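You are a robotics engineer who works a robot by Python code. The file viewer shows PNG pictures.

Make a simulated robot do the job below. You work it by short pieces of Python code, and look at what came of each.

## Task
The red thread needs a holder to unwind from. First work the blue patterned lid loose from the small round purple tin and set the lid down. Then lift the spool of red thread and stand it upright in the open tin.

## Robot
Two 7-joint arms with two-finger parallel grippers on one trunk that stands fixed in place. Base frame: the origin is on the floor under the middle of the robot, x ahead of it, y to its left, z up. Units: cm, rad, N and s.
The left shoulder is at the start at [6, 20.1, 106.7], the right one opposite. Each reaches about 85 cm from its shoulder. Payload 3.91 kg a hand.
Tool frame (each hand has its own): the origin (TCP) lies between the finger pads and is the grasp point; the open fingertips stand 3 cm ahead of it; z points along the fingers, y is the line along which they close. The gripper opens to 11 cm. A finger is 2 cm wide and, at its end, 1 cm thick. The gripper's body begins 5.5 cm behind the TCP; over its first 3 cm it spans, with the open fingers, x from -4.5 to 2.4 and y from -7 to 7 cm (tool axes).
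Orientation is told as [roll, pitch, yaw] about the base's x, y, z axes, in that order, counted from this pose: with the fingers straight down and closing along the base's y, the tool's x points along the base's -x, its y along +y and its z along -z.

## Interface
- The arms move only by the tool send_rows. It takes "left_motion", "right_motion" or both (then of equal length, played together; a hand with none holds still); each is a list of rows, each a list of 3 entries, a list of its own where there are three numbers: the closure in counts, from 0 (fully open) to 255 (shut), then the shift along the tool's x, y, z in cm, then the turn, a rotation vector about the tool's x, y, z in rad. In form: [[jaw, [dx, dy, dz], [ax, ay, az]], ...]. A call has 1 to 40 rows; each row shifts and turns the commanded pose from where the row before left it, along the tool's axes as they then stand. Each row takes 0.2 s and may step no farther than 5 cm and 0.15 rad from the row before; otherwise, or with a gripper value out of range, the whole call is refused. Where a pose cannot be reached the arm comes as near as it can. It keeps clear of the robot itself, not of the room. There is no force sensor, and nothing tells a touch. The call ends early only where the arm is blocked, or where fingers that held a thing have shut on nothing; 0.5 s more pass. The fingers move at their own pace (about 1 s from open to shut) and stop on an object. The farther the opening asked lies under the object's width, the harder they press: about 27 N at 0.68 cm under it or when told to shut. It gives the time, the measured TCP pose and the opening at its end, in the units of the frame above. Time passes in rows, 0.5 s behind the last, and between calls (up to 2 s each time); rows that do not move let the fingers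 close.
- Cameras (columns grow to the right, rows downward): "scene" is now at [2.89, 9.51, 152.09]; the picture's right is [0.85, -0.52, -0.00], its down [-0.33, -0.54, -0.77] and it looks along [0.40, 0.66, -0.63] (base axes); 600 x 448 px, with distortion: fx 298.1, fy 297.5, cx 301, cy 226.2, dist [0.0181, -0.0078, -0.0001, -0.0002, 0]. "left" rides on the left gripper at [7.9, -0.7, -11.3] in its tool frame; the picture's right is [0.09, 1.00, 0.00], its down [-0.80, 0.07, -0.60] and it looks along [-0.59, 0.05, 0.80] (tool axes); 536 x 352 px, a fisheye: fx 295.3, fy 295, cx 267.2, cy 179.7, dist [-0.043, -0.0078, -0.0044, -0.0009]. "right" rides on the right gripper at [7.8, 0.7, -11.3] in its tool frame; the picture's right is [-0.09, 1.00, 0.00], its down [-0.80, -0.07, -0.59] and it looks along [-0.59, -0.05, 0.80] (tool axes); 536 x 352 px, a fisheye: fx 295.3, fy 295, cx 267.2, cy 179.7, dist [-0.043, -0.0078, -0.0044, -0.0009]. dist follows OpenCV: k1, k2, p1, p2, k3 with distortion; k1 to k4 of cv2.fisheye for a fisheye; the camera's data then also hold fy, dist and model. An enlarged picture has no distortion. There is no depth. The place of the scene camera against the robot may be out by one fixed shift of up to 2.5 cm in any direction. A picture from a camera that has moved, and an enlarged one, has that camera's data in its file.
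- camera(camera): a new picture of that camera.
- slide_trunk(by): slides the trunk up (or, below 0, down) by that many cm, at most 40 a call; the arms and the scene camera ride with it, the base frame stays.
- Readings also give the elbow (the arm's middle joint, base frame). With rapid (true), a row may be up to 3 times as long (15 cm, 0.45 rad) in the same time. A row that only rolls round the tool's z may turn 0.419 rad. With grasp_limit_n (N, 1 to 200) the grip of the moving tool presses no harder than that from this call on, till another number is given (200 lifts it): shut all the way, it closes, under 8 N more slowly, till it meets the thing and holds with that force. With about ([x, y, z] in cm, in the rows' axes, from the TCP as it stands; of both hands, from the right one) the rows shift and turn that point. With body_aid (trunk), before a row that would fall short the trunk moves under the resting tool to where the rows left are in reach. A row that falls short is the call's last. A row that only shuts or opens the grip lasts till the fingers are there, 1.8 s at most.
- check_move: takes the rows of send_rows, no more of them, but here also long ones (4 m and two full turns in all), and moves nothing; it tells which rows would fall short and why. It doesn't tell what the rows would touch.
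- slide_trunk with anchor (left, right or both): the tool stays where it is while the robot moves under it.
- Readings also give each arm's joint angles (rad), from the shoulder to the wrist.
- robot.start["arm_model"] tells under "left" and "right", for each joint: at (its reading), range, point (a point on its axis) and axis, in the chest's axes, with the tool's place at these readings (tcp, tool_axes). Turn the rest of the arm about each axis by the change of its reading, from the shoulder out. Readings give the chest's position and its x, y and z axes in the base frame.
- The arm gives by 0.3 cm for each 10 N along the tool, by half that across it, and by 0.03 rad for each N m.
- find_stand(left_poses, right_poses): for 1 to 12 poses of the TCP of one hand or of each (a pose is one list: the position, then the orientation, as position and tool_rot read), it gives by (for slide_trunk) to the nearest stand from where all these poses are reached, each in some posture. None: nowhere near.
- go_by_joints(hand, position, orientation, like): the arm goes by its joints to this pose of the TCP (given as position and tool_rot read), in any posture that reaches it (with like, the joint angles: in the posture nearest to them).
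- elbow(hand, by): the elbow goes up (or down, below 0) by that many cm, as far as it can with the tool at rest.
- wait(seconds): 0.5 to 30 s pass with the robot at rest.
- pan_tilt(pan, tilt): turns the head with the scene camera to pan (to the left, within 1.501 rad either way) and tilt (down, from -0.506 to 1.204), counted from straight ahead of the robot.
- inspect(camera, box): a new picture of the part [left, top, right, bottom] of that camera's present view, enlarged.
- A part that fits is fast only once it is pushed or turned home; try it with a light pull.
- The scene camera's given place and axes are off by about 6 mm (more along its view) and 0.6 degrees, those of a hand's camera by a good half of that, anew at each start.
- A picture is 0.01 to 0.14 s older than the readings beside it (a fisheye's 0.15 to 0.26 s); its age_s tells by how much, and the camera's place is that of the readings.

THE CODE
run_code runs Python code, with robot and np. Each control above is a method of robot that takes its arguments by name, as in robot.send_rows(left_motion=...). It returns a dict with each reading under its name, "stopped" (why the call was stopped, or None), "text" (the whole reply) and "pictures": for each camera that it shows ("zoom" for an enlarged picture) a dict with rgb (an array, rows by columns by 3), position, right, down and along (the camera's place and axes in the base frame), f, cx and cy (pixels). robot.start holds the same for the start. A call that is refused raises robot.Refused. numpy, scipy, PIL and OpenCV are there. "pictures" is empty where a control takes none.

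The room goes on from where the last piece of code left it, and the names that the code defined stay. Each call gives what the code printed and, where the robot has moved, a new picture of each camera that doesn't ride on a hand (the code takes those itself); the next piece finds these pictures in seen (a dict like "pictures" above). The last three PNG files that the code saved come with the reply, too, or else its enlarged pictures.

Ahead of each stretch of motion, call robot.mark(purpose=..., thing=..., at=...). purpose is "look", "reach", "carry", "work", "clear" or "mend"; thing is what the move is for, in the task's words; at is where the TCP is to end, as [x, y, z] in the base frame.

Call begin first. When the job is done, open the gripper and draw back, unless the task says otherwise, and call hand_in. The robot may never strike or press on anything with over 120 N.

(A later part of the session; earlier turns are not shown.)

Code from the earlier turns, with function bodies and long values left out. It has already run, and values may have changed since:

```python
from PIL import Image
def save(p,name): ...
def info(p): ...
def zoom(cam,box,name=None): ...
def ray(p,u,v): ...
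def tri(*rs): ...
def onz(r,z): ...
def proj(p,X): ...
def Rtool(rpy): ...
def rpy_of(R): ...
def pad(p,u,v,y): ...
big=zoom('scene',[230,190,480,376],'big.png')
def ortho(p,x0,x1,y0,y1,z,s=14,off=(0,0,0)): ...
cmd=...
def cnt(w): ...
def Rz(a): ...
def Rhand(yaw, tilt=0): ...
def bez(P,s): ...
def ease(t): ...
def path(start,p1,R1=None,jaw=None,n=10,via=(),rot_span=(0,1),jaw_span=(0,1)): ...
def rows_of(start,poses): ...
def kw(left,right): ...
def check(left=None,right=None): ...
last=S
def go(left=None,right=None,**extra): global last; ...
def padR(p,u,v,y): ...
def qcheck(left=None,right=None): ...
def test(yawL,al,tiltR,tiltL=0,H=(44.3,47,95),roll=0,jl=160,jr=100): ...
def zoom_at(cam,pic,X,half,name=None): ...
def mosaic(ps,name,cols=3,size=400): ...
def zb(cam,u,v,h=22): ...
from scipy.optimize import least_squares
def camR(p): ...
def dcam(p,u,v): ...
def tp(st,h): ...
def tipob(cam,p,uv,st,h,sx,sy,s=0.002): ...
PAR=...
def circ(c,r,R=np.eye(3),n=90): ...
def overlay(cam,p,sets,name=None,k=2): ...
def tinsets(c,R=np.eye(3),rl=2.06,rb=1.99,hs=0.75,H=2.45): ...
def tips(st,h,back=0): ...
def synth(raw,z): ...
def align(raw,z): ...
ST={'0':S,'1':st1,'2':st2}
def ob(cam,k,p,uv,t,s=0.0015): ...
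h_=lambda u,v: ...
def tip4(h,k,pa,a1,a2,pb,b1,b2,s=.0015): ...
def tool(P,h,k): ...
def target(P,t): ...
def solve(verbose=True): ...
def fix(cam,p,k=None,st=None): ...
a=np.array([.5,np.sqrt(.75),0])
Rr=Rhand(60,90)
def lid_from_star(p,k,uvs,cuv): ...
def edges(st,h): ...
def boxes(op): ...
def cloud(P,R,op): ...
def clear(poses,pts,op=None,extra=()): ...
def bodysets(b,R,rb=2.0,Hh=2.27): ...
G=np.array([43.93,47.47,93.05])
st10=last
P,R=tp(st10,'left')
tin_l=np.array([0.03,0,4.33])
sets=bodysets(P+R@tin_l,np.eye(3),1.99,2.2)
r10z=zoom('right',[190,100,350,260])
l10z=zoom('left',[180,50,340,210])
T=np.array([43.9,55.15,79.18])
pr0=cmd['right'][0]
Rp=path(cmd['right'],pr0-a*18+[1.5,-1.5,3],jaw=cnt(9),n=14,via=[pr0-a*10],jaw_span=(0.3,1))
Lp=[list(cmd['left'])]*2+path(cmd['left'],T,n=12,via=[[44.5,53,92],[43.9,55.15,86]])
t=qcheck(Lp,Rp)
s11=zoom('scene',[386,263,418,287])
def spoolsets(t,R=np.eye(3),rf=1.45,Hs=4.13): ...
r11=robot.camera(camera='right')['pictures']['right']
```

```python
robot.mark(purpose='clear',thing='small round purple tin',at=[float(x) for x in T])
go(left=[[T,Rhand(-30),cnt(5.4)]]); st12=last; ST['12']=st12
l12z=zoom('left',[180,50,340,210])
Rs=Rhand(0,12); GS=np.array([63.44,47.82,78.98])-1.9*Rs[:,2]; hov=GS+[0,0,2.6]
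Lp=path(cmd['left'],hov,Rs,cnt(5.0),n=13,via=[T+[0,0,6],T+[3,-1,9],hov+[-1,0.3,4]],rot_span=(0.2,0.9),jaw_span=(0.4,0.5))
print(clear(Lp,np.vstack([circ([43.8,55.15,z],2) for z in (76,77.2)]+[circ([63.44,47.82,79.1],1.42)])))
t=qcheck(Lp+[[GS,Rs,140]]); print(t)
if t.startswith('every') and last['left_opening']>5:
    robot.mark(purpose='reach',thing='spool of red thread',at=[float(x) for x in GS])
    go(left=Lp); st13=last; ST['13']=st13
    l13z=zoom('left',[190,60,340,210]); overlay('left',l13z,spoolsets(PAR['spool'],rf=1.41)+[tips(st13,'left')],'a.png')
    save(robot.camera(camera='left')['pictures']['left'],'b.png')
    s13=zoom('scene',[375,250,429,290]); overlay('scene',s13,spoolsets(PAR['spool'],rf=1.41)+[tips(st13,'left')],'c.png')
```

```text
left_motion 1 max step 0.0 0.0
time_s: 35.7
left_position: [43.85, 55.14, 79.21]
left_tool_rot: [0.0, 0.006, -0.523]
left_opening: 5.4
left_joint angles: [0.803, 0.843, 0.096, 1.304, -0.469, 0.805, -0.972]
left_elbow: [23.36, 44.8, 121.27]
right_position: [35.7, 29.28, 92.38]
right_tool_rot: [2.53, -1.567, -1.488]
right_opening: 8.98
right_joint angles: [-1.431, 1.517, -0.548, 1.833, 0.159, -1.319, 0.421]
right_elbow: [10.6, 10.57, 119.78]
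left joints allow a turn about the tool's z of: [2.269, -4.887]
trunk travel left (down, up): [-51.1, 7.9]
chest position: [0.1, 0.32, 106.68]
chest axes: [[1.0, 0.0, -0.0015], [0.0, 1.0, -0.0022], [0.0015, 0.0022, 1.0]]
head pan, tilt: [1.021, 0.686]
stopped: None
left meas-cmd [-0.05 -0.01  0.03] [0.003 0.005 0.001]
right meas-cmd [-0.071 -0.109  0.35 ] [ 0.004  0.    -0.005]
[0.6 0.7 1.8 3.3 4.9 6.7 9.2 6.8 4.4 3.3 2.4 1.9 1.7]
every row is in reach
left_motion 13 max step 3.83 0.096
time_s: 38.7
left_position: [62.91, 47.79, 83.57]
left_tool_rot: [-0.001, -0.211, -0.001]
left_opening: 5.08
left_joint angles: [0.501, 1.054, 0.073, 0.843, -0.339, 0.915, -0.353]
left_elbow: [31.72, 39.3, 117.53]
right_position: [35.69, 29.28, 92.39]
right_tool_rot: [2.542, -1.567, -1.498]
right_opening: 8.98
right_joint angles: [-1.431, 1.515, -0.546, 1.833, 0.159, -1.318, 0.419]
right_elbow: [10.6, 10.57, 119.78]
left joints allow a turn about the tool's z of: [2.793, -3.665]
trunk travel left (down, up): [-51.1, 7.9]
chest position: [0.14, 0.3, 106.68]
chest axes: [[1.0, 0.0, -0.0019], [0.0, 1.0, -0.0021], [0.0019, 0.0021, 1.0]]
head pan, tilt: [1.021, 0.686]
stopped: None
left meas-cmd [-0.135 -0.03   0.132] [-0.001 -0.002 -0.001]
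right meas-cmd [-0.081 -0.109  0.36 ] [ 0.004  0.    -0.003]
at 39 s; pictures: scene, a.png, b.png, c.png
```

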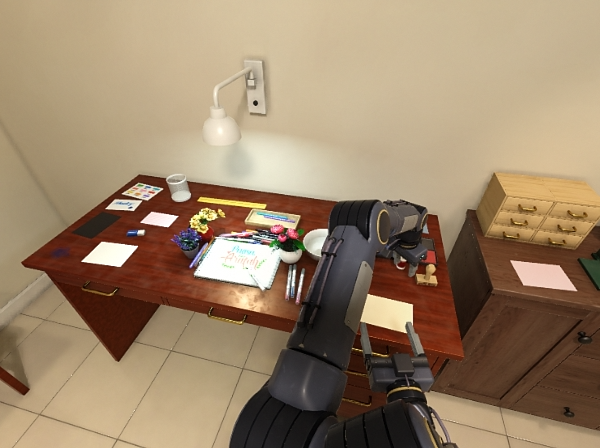

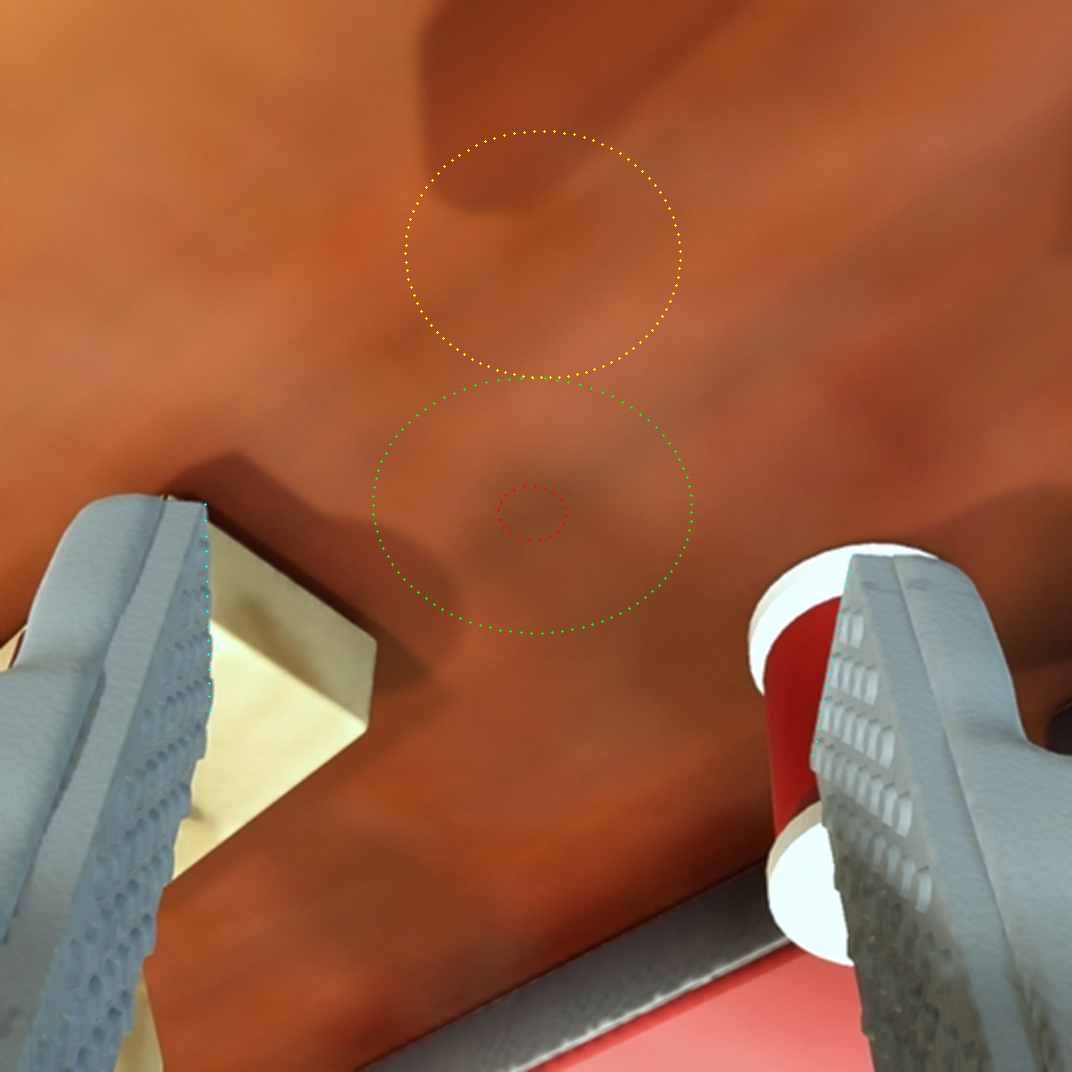

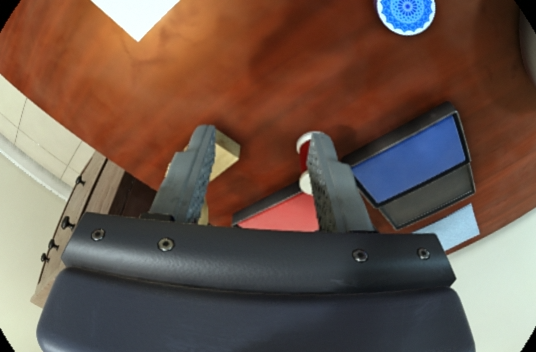

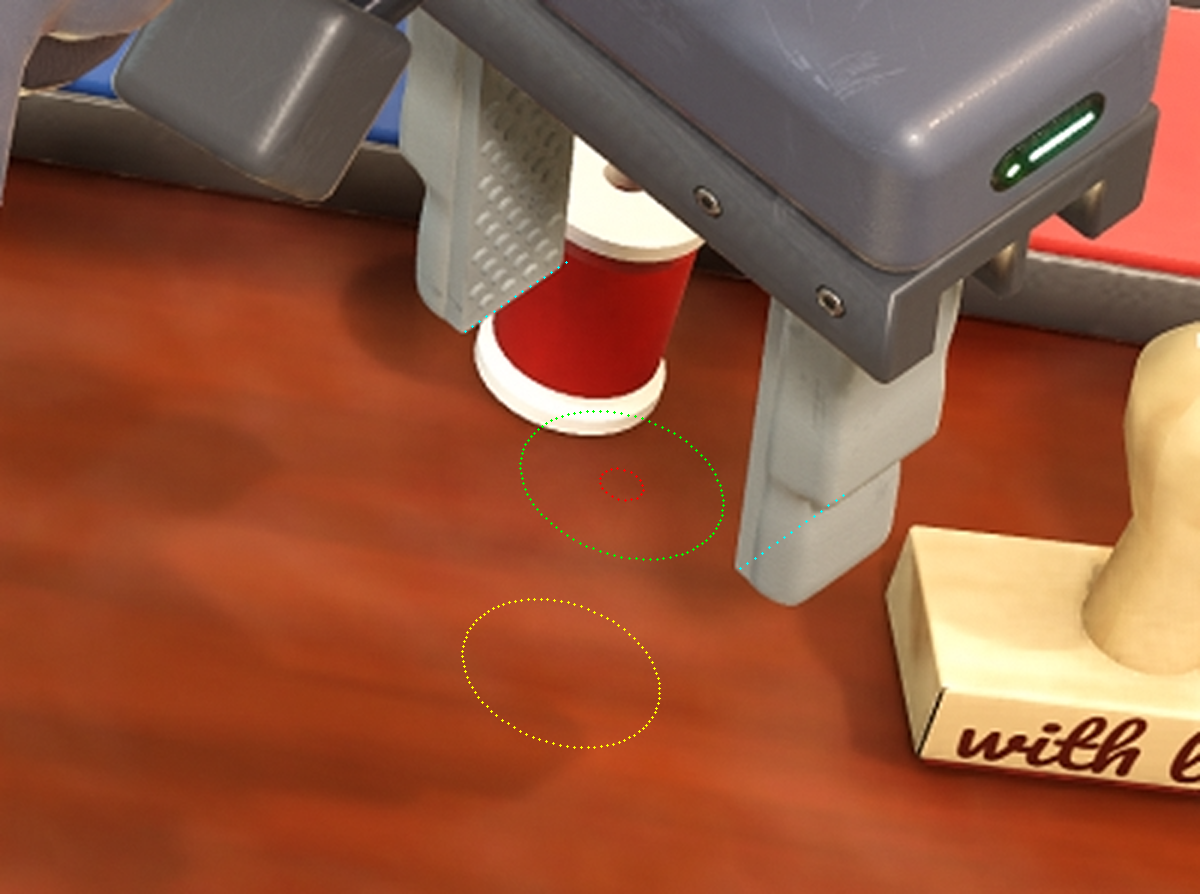

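```python
s14=zoom('scene',[375,250,429,290]); l14z=zoom('left',[260,110,370,220])
def fitcirc(views,x0):
    # views: (cam,pic,[uv...],z,r)
    def res(x):
        out=[]
        for q,uvs,z,r_ in views:
            for uv in uvs: out.append(np.linalg.norm(onz(ray(q,*uv),z)[:2]-x)-r_)
        return out
    s=least_squares(res,x0); return s.x,np.round(s.fun,2)
vs=[(fix('scene',s13),[h_(474,360),h_(510,412),h_(585,435),h_(645,418),h_(666,380)],75.05,1.41)]
vl=[(fix('left',l13z),[h_(749,640),h_(775,583),h_(830,550),h_(880,543),h_(925,552)],75.0,1.41),(fix('left',l13z),[h_(769,895),h_(795,942),h_(845,964)],79.1,1.41)]
print(fitcirc(vs,[68,52]),fitcirc(vl,[68,52])); xy=fitcirc(vs+vl,[68,52])[0]
SP=np.r_[xy,79.1]; print(SP)
overlay('left',l14z,spoolsets(SP,rf=1.41,Hs=4.1),'a.png'); overlay('scene',s14,spoolsets(SP,rf=1.41,Hs=4.1),'b.png')
big2=zoom('scene',[230,190,480,376]); Image.fromarray(np.vstack([big['rgb'],big2['rgb']])).save('c.png')
```

```text
(array([67.979, 52.095]), array([ 0.01,  0.04, -0.02, -0.02,  0.06])) (array([68.131, 52.158]), array([ 0.01, -0.  ,  0.01, -0.  , -0.02, -0.01, -0.  , -0.01]))
[68.077 52.134 79.1  ]
at 39 s; pictures: a.png, b.png, c.png
```

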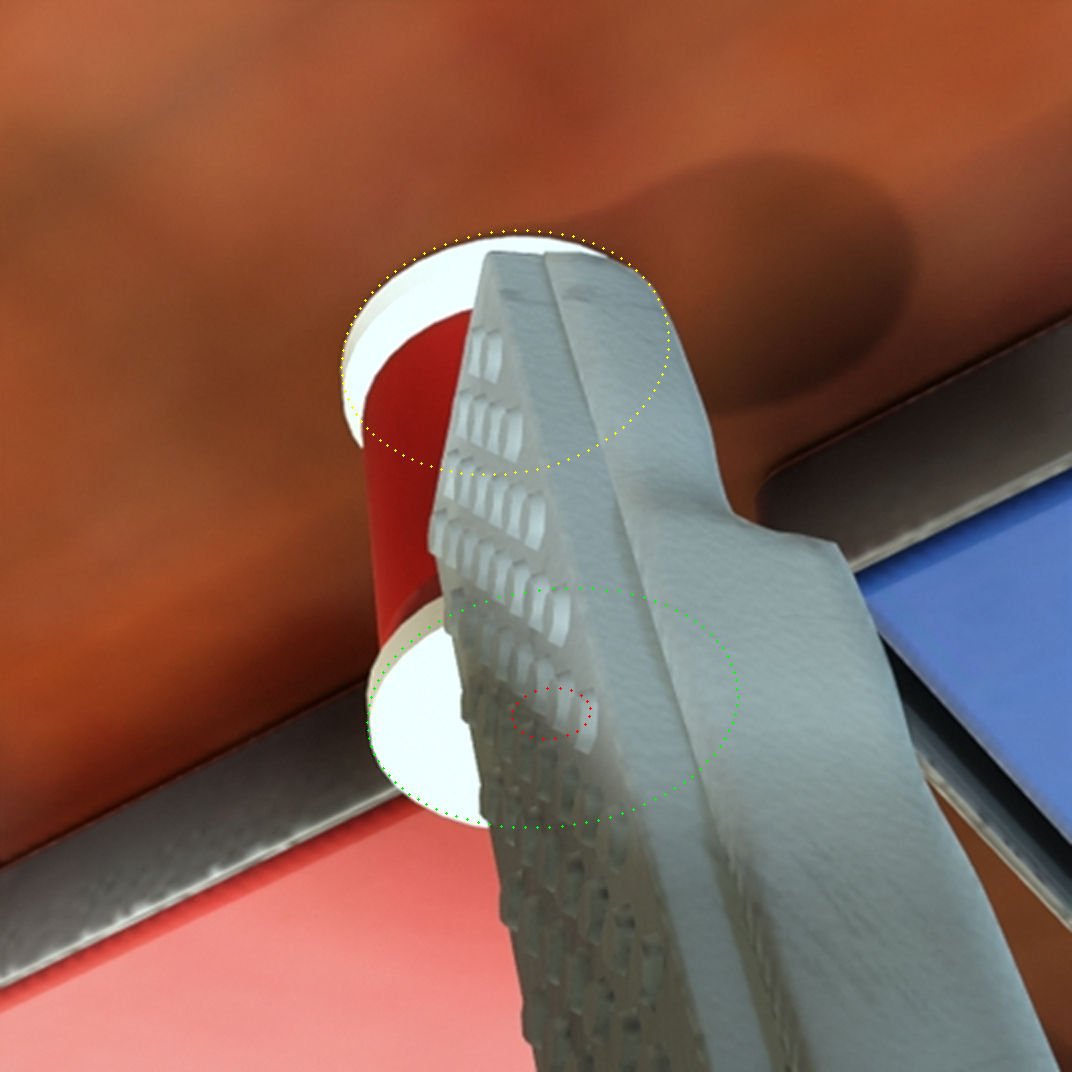

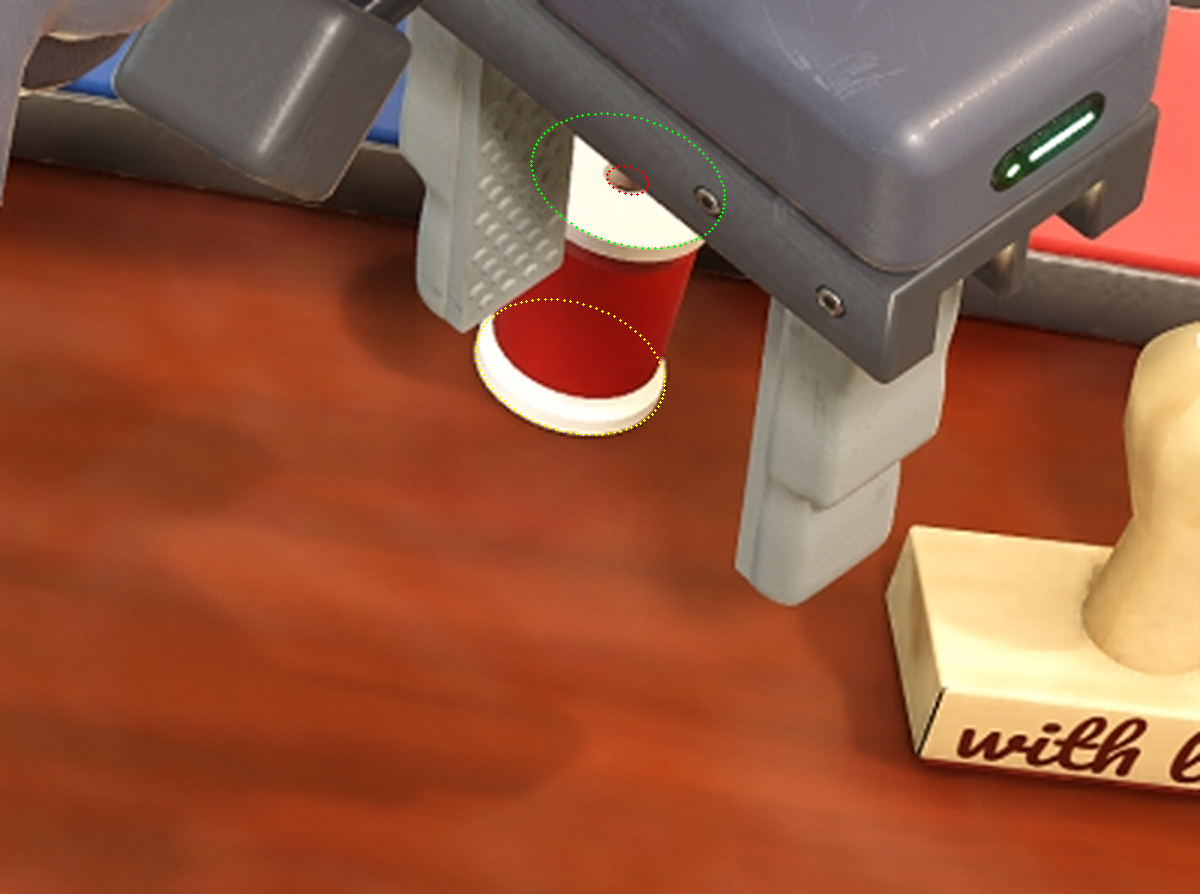

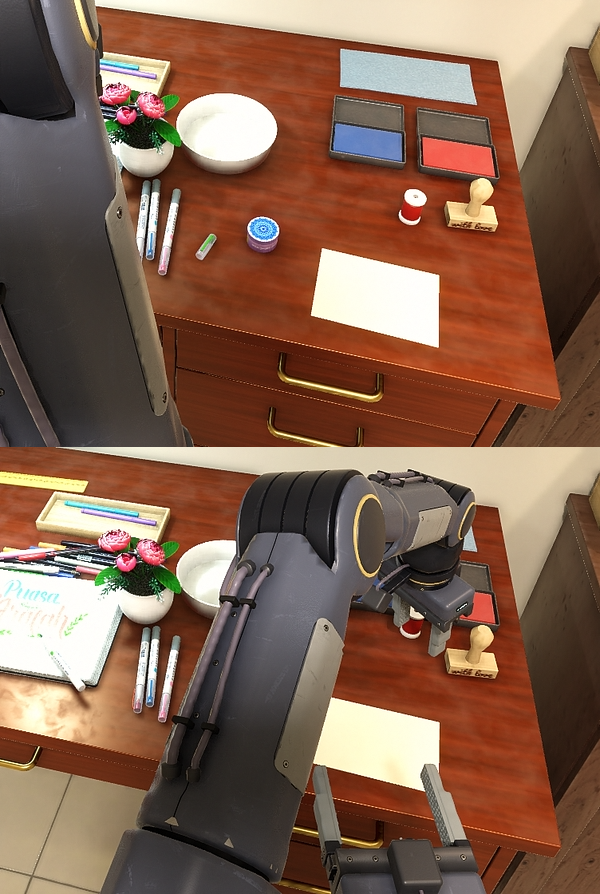

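```python
SP=np.array([68.12,52.15,79.1])
Rs=Rhand(15,24); GS=SP+[0,0,-0.15]-2.0*Rs[:,2]+[0.1,0.02,-0.08]; hov=GS+[0,0,2.2]; p0=cmd['left'][0]
Lp=path(cmd['left'],hov,Rs,n=7,via=[p0+[1,1,0.8],hov+[-0.2,-0.2,1.3]])
print(clear(Lp,circ(SP,1.42)))
t=qcheck(Lp+[[GS,Rs,140],[GS+[0,0,5],Rs,190],[GS+[-24.3,3,5],Rs,190],[GS+[-24.3,3,0],Rs,190]]); print(t)
if t.startswith('every'):
    robot.mark(purpose='reach',thing='spool of red thread',at=[float(x) for x in GS])
    go(left=Lp); st15=last; ST['15']=st15
    l15z=zoom('left',[190,60,340,210]); overlay('left',l15z,spoolsets(SP,rf=1.41,Hs=4.1)+[tips(st15,'left')],'a.png')
    s15=zoom('scene',[375,245,429,285]); overlay('scene',s15,spoolsets(SP,rf=1.41,Hs=4.1)+[tips(st15,'left')],'c.png')
```

```text
[2.6 2.5 2.3 1.9 1.6 1.4 1.3]
every row is in reach
left_motion 7 max step 1.71 0.075
time_s: 40.3
left_position: [67.33, 51.93, 83.13]
left_tool_rot: [-0.004, -0.419, 0.263]
left_opening: 5.08
left_joint angles: [0.517, 1.138, 0.035, 0.709, -0.298, 0.73, -0.157]
left_elbow: [32.82, 39.31, 114.58]
right_position: [35.69, 29.28, 92.39]
right_tool_rot: [2.538, -1.567, -1.496]
right_opening: 8.98
right_joint angles: [-1.431, 1.515, -0.546, 1.834, 0.159, -1.318, 0.419]
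right_elbow: [10.6, 10.57, 119.78]
left joints allow a turn about the tool's z of: [2.967, -3.491]
trunk travel left (down, up): [-51.1, 7.9]
chest position: [0.14, 0.31, 106.68]
chest axes: [[1.0, 0.0, -0.0019], [0.0, 1.0, -0.0021], [0.0019, 0.0021, 1.0]]
head pan, tilt: [1.021, 0.686]
stopped: None
left meas-cmd [-0.104 -0.029  0.233] [-0.003 -0.001 -0.   ]
right meas-cmd [-0.081 -0.109  0.36 ] [ 0.004  0.    -0.005]
at 40 s; pictures: scene, a.png, c.png
```

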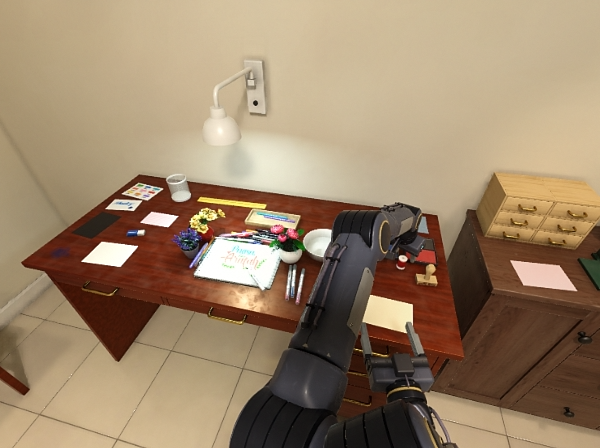

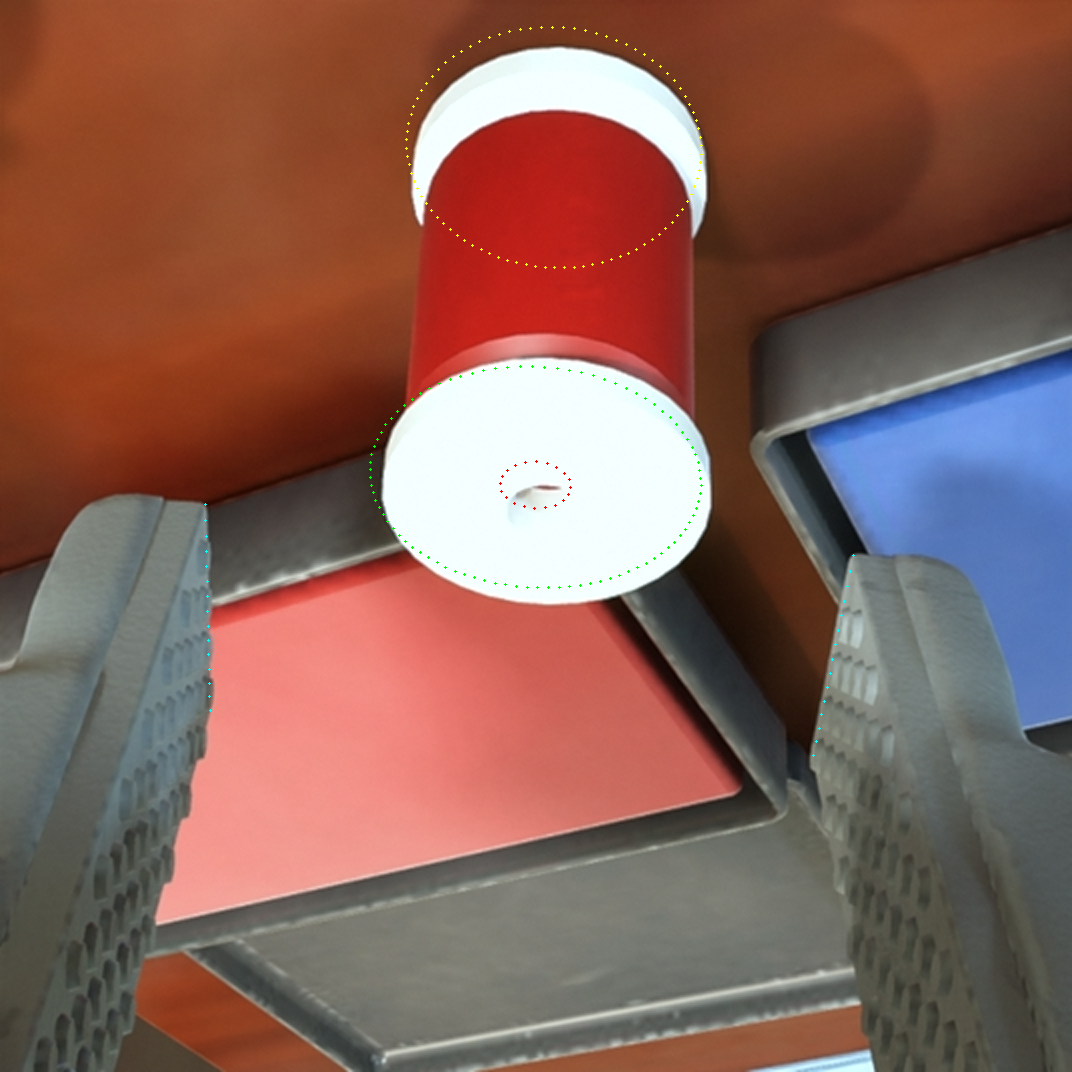

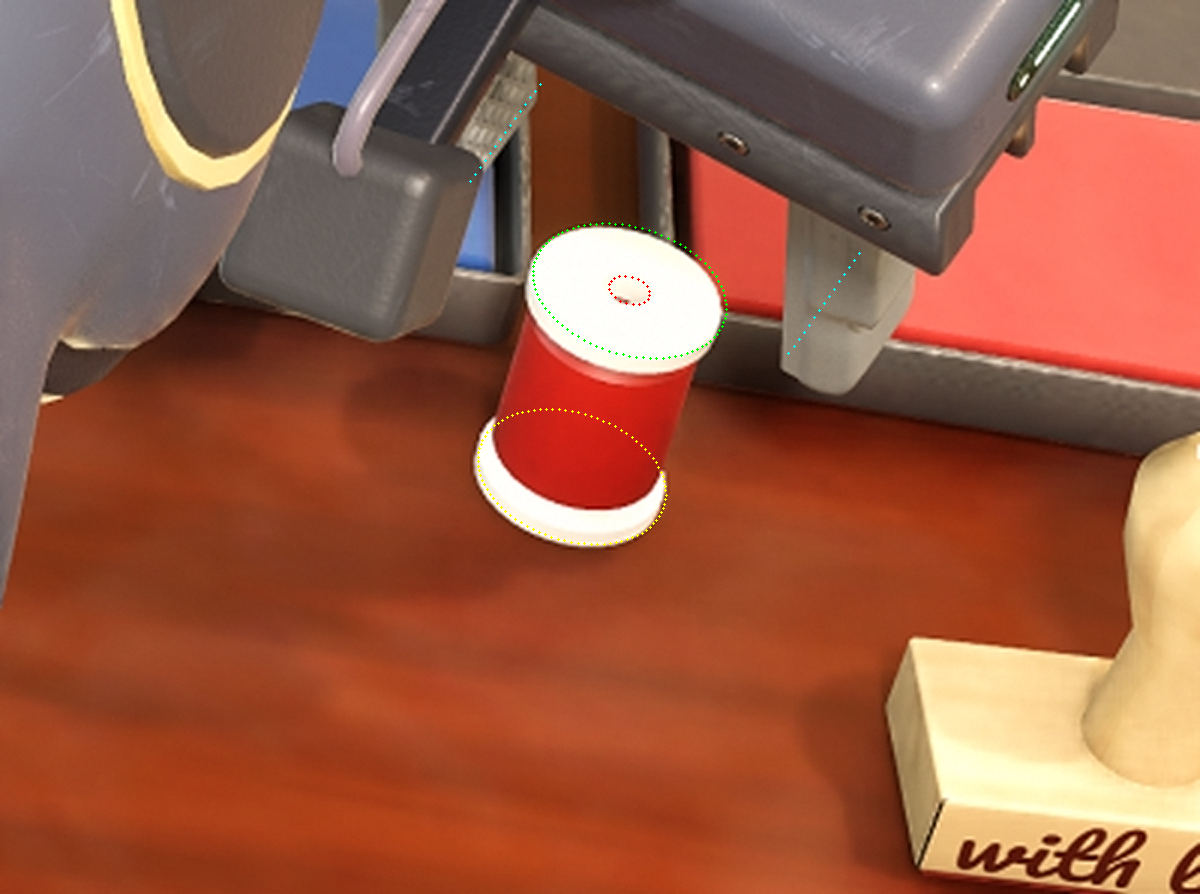

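```python
GS=GS+0.08*Rs[:,1]
go(left=path(cmd['left'],GS,jaw=cnt(4.2),n=5)+[[GS,Rs,255]],grasp_limit_n=12); st16=last; ST['16']=st16
l16z=zoom('left',[190,60,340,210]); overlay('left',l16z,spoolsets(SP,rf=1.41,Hs=4.1)+[tips(st16,'left')],'a.png')
s16=zoom('scene',[375,245,429,285]); overlay('scene',s16,spoolsets(SP,rf=1.41,Hs=4.1)+[tips(st16,'left')],'c.png')
```

```text
left_motion 6 max step 0.68 0.0
time_s: 43.1
left_position: [67.4, 52.09, 80.78]
left_tool_rot: [0.0, -0.418, 0.26]
left_opening: 2.68
left_joint angles: [0.525, 1.18, 0.033, 0.693, -0.3, 0.7, -0.162]
left_elbow: [33.17, 38.93, 113.34]
right_position: [35.69, 29.28, 92.39]
right_tool_rot: [2.55, -1.567, -1.507]
right_opening: 8.98
right_joint angles: [-1.431, 1.517, -0.546, 1.833, 0.159, -1.318, 0.419]
right_elbow: [10.6, 10.57, 119.78]
left joints allow a turn about the tool's z of: [2.967, -3.491]
trunk travel left (down, up): [-51.1, 7.9]
chest position: [0.14, 0.3, 106.68]
chest axes: [[1.0, 0.0, -0.0019], [0.0, 1.0, -0.002], [0.0019, 0.002, 1.0]]
head pan, tilt: [1.021, 0.686]
stopped: None
left meas-cmd [-0.014  0.053  0.083] [-0.     0.001 -0.002]
right meas-cmd [-0.081 -0.109  0.36 ] [ 0.004  0.    -0.004]
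at 43 s; pictures: scene, a.png, c.png
```

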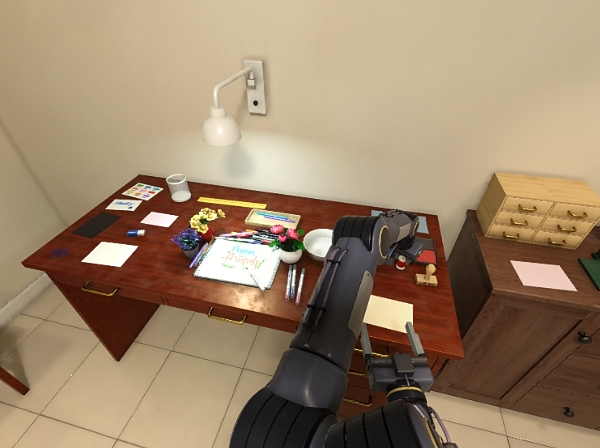

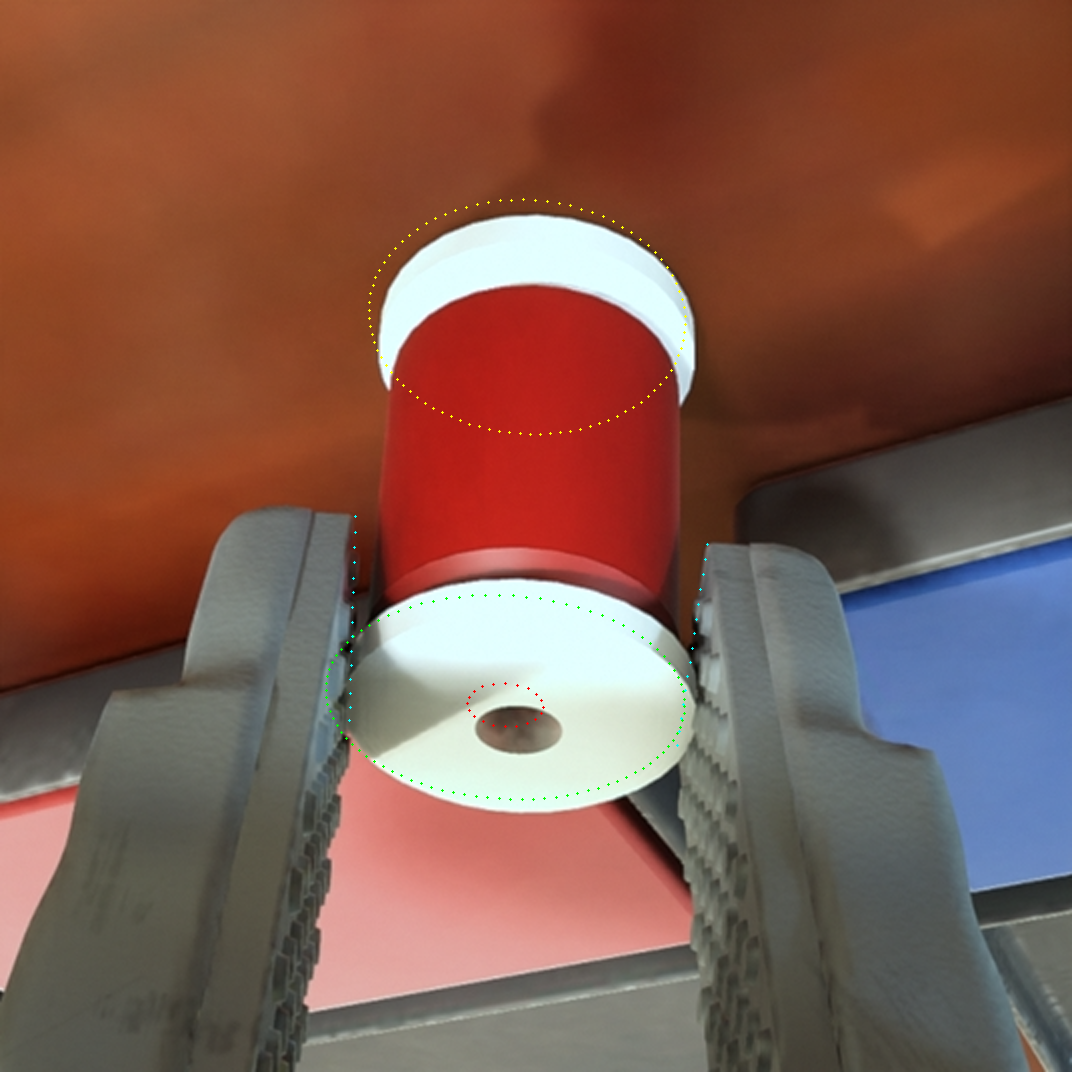

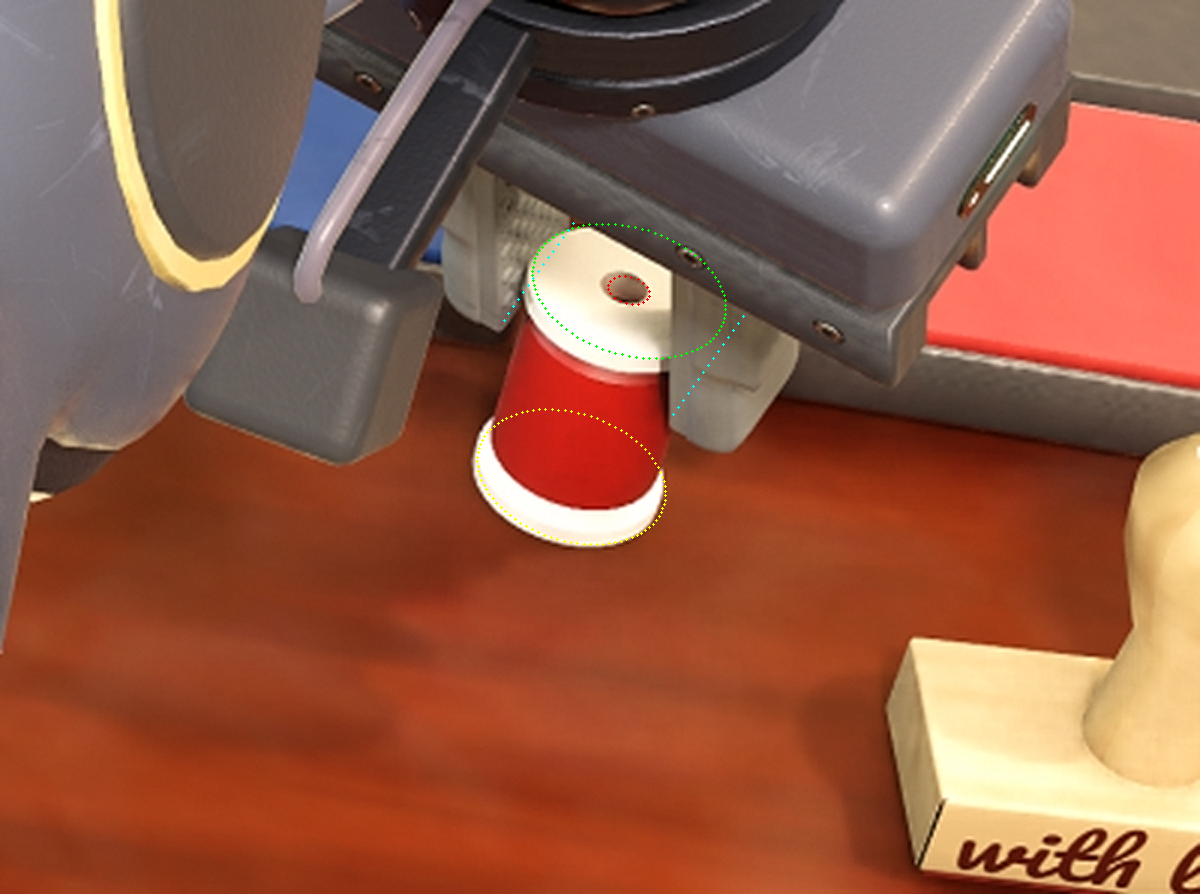

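```python
TIN=np.array([43.83,55.15,75.0]); off=GS-np.array([68.15,52.22,75.0])
hov=TIN+off+[0,0,3.4]
Lp=path(cmd['left'],hov,n=14,via=[GS+[0,0,6],hov+[3,-0.4,3]])
print(np.array([p[0]-off for p in Lp])); print(clear(Lp,cloud(*tp(last,'right'),9),2.7))
t=qcheck(Lp); print(t)
if t.startswith('every'):
    robot.mark(purpose='carry',thing='spool of red thread',at=[float(x) for x in TIN+off])
    go(left=Lp); st17=last; ST['17']=st17
    P16,R16=tp(st16,'left'); sp_t=R16.T@(np.array([68.17,52.26,79.15])-P16); P,R=tp(st17,'left')
    l17z=zoom('left',[170,20,360,210]); overlay('left',l17z,spoolsets(P+R@sp_t,R@R16.T,rf=1.4,Hs=4.1)+bodysets(TIN,np.eye(3),1.96,2.2),'a.png')
    s17=zoom('scene',[315,255,382,305],'c.png')
```

```text
[[68.14  52.221 75.223]
 [67.998 52.238 75.85 ]
 [67.44  52.304 76.766]
 [66.148 52.458 77.808]
 [63.924 52.722 78.799]
 [60.813 53.093 79.588]
 [57.115 53.535 80.075]
 [53.305 53.992 80.228]
 [49.882 54.404 80.08 ]
 [47.208 54.729 79.718]
 [45.414 54.949 79.258]
 [44.406 55.075 78.82 ]
 [43.951 55.134 78.511]
 [43.83  55.15  78.4  ]]
[18.7 18.7 18.4 17.9 17.1 16.5 14.5 13.1 12.5 12.6 12.6 12.4 12.4 12.4]
every row is in reach
left_motion 14 max step 3.84 0.0
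time_s: 46.1
left_position: [43.01, 54.86, 84.15]
left_tool_rot: [-0.002, -0.418, 0.262]
left_opening: 2.68
left_joint angles: [0.942, 0.602, 0.154, 1.676, -0.255, 0.269, -0.431]
left_elbow: [17.19, 44.06, 127.42]
right_position: [35.7, 29.28, 92.39]
right_tool_rot: [2.528, -1.567, -1.483]
right_opening: 8.98
right_joint angles: [-1.429, 1.517, -0.548, 1.833, 0.157, -1.318, 0.421]
right_elbow: [10.6, 10.57, 119.78]
left joints allow a turn about the tool's z of: [3.316, -4.538]
trunk travel left (down, up): [-51.1, 7.9]
chest position: [0.07, 0.32, 106.68]
chest axes: [[1.0, 0.0, -0.0013], [0.0, 1.0, -0.0022], [0.0013, 0.0022, 1.0]]
head pan, tilt: [1.021, 0.686]
stopped: None
left meas-cmd [-0.084 -0.107  0.053] [-0.002  0.    -0.001]
right meas-cmd [-0.071 -0.109  0.36 ] [ 0.004  0.    -0.002]
at 46 s; pictures: scene, a.png, c.png
```

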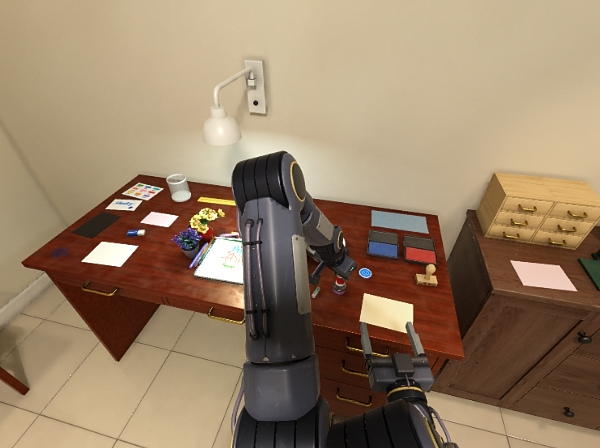

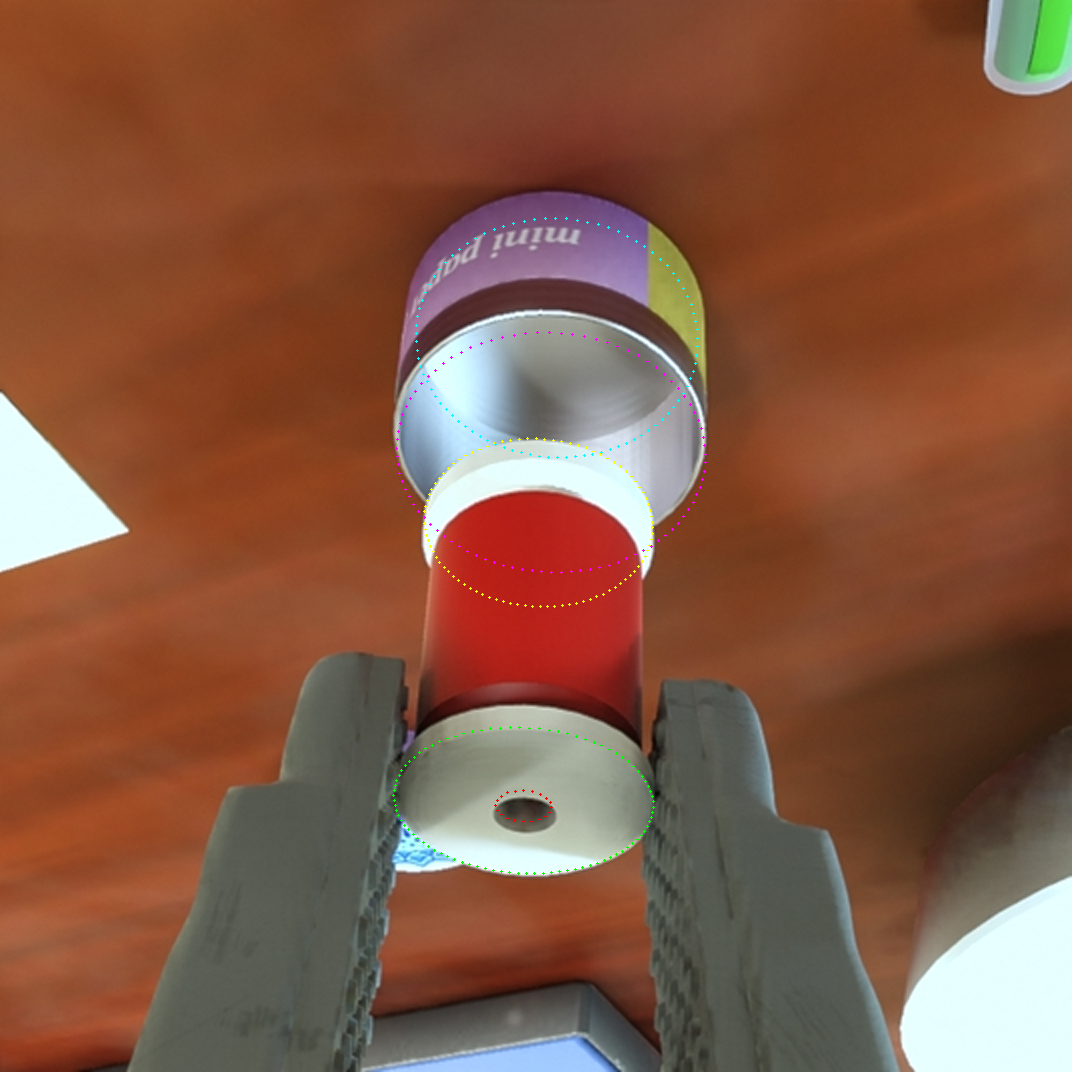

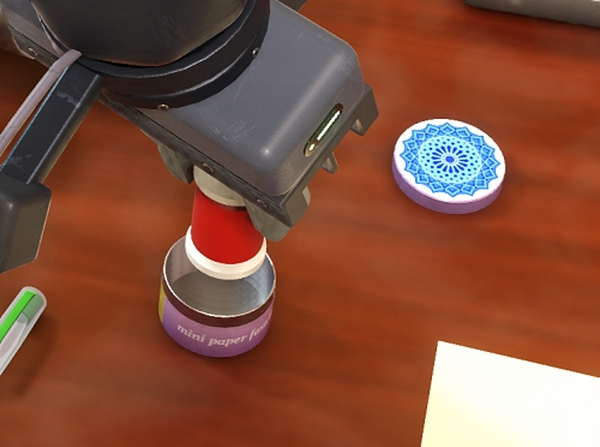

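```python
ql=fix('left',l17z); qs=fix('scene',s17)
def fit3(views,x0):
    def res(x): return [np.linalg.norm(onz(ray(q,*uv),x[2])[:2]-x[:2])-x[3] for q,uvs in views for uv in uvs]
    s=least_squares(res,x0); return s.x,np.round(s.fun,2)
rim=fit3([(ql,[h_(394,432),h_(440,343),h_(545,310),h_(650,344),h_(706,440),h_(680,504),h_(415,494)]),(qs,[(163,270),(180,301),(220,317),(260,306),(276,280),(174,243),(268,255)])],[43.8,55.1,77.2,1.96]); print(rim)
bot=fit3([(ql,[h_(424,520),h_(460,462),h_(538,438),h_(615,463),h_(653,525)]),(qs,[(186,252),(200,272),(225,280),(252,274),(265,257)])],[43.8,55.1,78.4,1.4]); print(bot)
overlay('scene',s17,[circ(rim[0][:3],rim[0][3]),circ(bot[0][:3],bot[0][3])],'a.png')
```

```text
(array([43.741, 55.112, 77.109,  1.977]), array([ 0.  ,  0.08,  0.11,  0.06, -0.  , -0.07, -0.04, -0.02, -0.1 ,
       -0.1 , -0.06,  0.04,  0.04,  0.06]))
(array([43.842, 55.07 , 78.412,  1.397]), array([ 0.03,  0.03,  0.07,  0.03, -0.01, -0.03, -0.03, -0.07, -0.04,
        0.01]))
at 46 s; pictures: a.png
```

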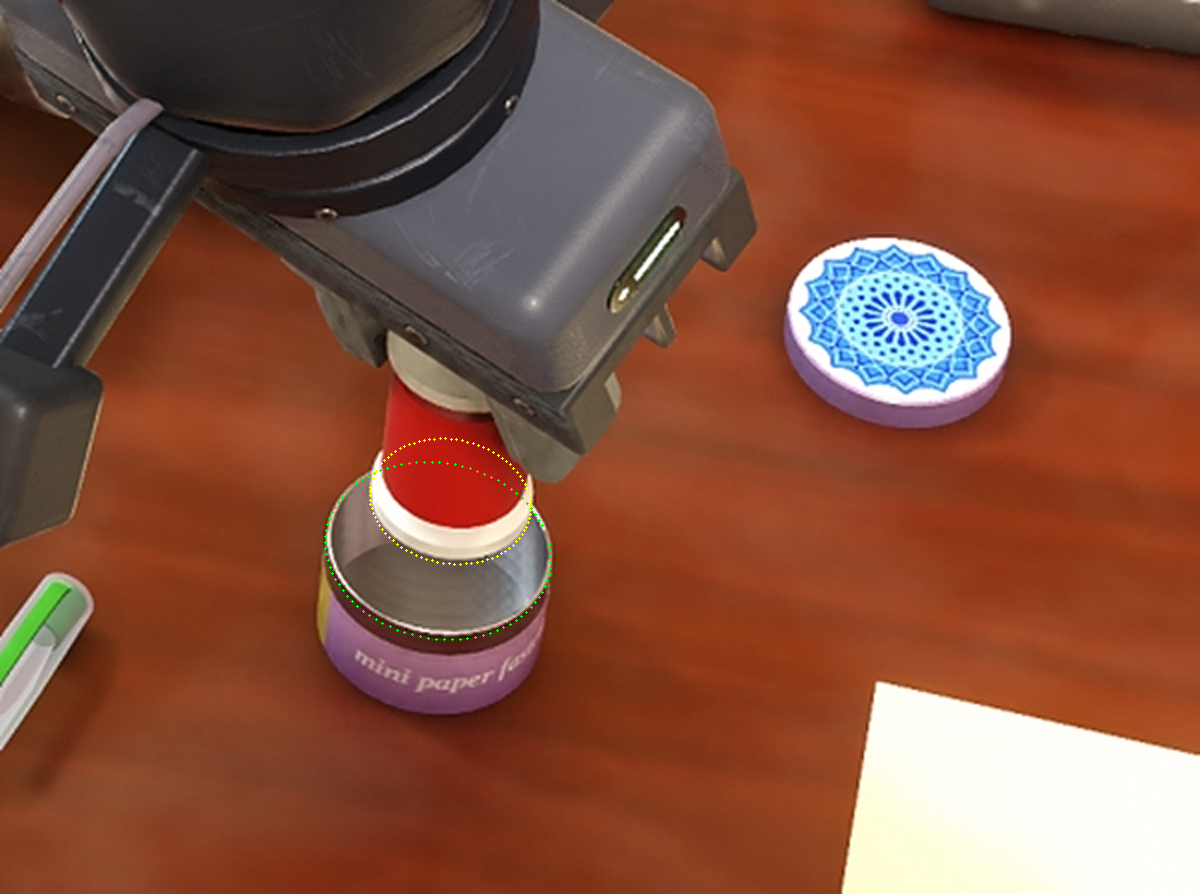

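```python
F=hov+[-0.1,0.04,-3.33]
robot.mark(purpose='carry',thing='spool of red thread',at=[float(x) for x in F])
go(left=path(cmd['left'],F,n=7,via=[hov+[-0.1,0.04,-2]])); st18=last
zoom('left',[170,20,360,210],'a.png'); zoom('scene',[319,267,361,298],'c.png')
```

```text
left_motion 7 max step 0.74 0.0
time_s: 47.7
left_position: [42.95, 54.99, 81.13]
left_tool_rot: [0.0, -0.419, 0.26]
left_opening: 2.68
left_joint angles: [0.951, 0.677, 0.141, 1.662, -0.264, 0.206, -0.442]
left_elbow: [18.13, 45.34, 125.45]
right_position: [35.66, 29.24, 92.42]
right_tool_rot: [2.623, -1.567, -1.579]
right_opening: 8.98
right_joint angles: [-1.429, 1.517, -0.548, 1.833, 0.157, -1.318, 0.421]
right_elbow: [10.6, 10.57, 119.78]
left joints allow a turn about the tool's z of: [3.316, -4.712]
trunk travel left (down, up): [-51.1, 7.9]
chest position: [0.04, 0.27, 106.7]
chest axes: [[1.0, 0.0, -0.0009], [0.0, 1.0, -0.0018], [0.0009, 0.0018, 1.0]]
head pan, tilt: [1.021, 0.686]
stopped: None
left meas-cmd [-0.044 -0.017  0.363] [ 0.    -0.    -0.002]
right meas-cmd [-0.111 -0.149  0.39 ] [ 0.004 -0.    -0.003]
at 48 s; pictures: scene, a.png, c.png
```

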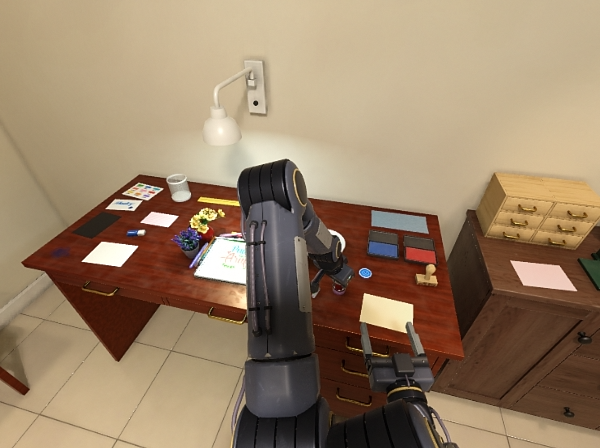

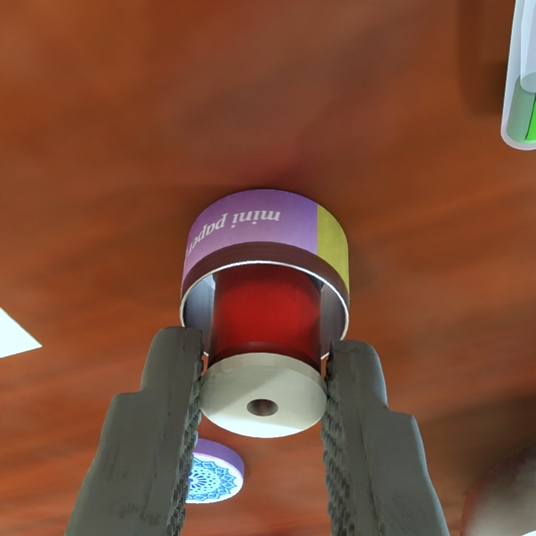

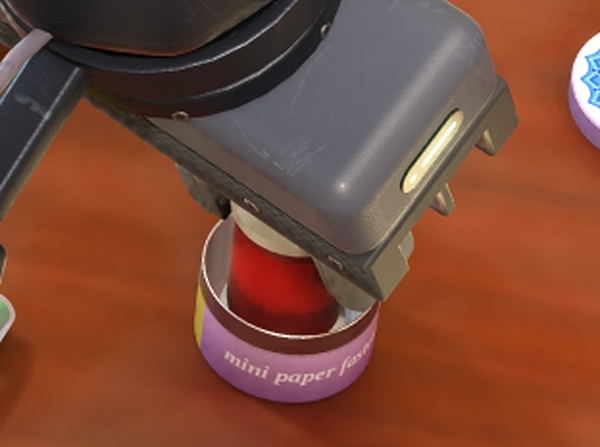

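```python
E=F+[-4,1,13]
robot.mark(purpose='clear',thing='spool of red thread',at=[float(x) for x in E])
F2=F+[0,0,0.22]
go(left=[[F2,Rs,255],[F2,Rs,cnt(5.2)]])
zoom('left',[170,20,360,210],'a.png')
if last['left_opening']>4.6:
    Lp=path(cmd['left'],E,jaw=0,n=9,via=[F+[0,0,7]],jaw_span=(0.2,0.9))
    t=qcheck(Lp); print(t)
    if t.startswith('every'): go(left=Lp)
sE=zoom('scene',[319,267,361,298]); overlay('scene',sE,spoolsets(np.array([43.8,55.15,79.4]),rf=1.4,Hs=4.1),'b.png')
big3=zoom('scene',[230,190,480,376]); Image.fromarray(np.vstack([big['rgb'],big3['rgb']])).save('c.png')
```

```text
left_motion 2 max step 0.22 0.0
time_s: 48.6
left_position: [42.91, 55.03, 81.03]
left_tool_rot: [0.0, -0.419, 0.261]
left_opening: 5.2
left_joint angles: [0.953, 0.677, 0.141, 1.66, -0.264, 0.208, -0.442]
left_elbow: [18.13, 45.34, 125.45]
right_position: [35.7, 29.27, 92.39]
right_tool_rot: [2.552, -1.568, -1.508]
right_opening: 8.98
right_joint angles: [-1.429, 1.517, -0.548, 1.833, 0.157, -1.318, 0.421]
right_elbow: [10.6, 10.57, 119.78]
left joints allow a turn about the tool's z of: [3.316, -4.712]
trunk travel left (down, up): [-51.1, 7.9]
chest position: [0.07, 0.31, 106.68]
chest axes: [[1.0, 0.0, -0.0012], [0.0, 1.0, -0.0022], [0.0012, 0.0022, 1.0]]
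head pan, tilt: [1.021, 0.686]
stopped: None
left meas-cmd [-0.084  0.023  0.043] [ 0.    -0.    -0.001]
right meas-cmd [-0.071 -0.119  0.36 ] [ 0.003  0.    -0.003]
every row is in reach
left_motion 9 max step 2.33 0.0
time_s: 50.8
left_position: [38.81, 55.99, 93.89]
left_tool_rot: [0.0, -0.418, 0.263]
left_opening: 10.89
left_joint angles: [1.129, 0.342, 0.326, 1.738, -0.183, 0.476, -0.529]
left_elbow: [10.74, 40.59, 133.17]
right_position: [35.7, 29.27, 92.38]
right_tool_rot: [2.53, -1.567, -1.488]
right_opening: 8.98
right_joint angles: [-1.429, 1.517, -0.548, 1.831, 0.157, -1.319, 0.421]
right_elbow: [10.68, 10.5, 120.01]
left joints allow a turn about the tool's z of: [3.142, -4.538]
trunk travel left (down, up): [-51.1, 7.9]
chest position: [0.05, 0.31, 106.71]
chest axes: [[1.0, 0.0, -0.0011], [0.0, 1.0, -0.0021], [0.0011, 0.0021, 1.0]]
head pan, tilt: [1.021, 0.686]
stopped: None
left meas-cmd [-0.184 -0.017  0.123] [-0.     0.001  0.001]
right meas-cmd [-0.071 -0.119  0.35 ] [ 0.004  0.    -0.005]
at 51 s; pictures: scene, a.png, b.png, c.png
```

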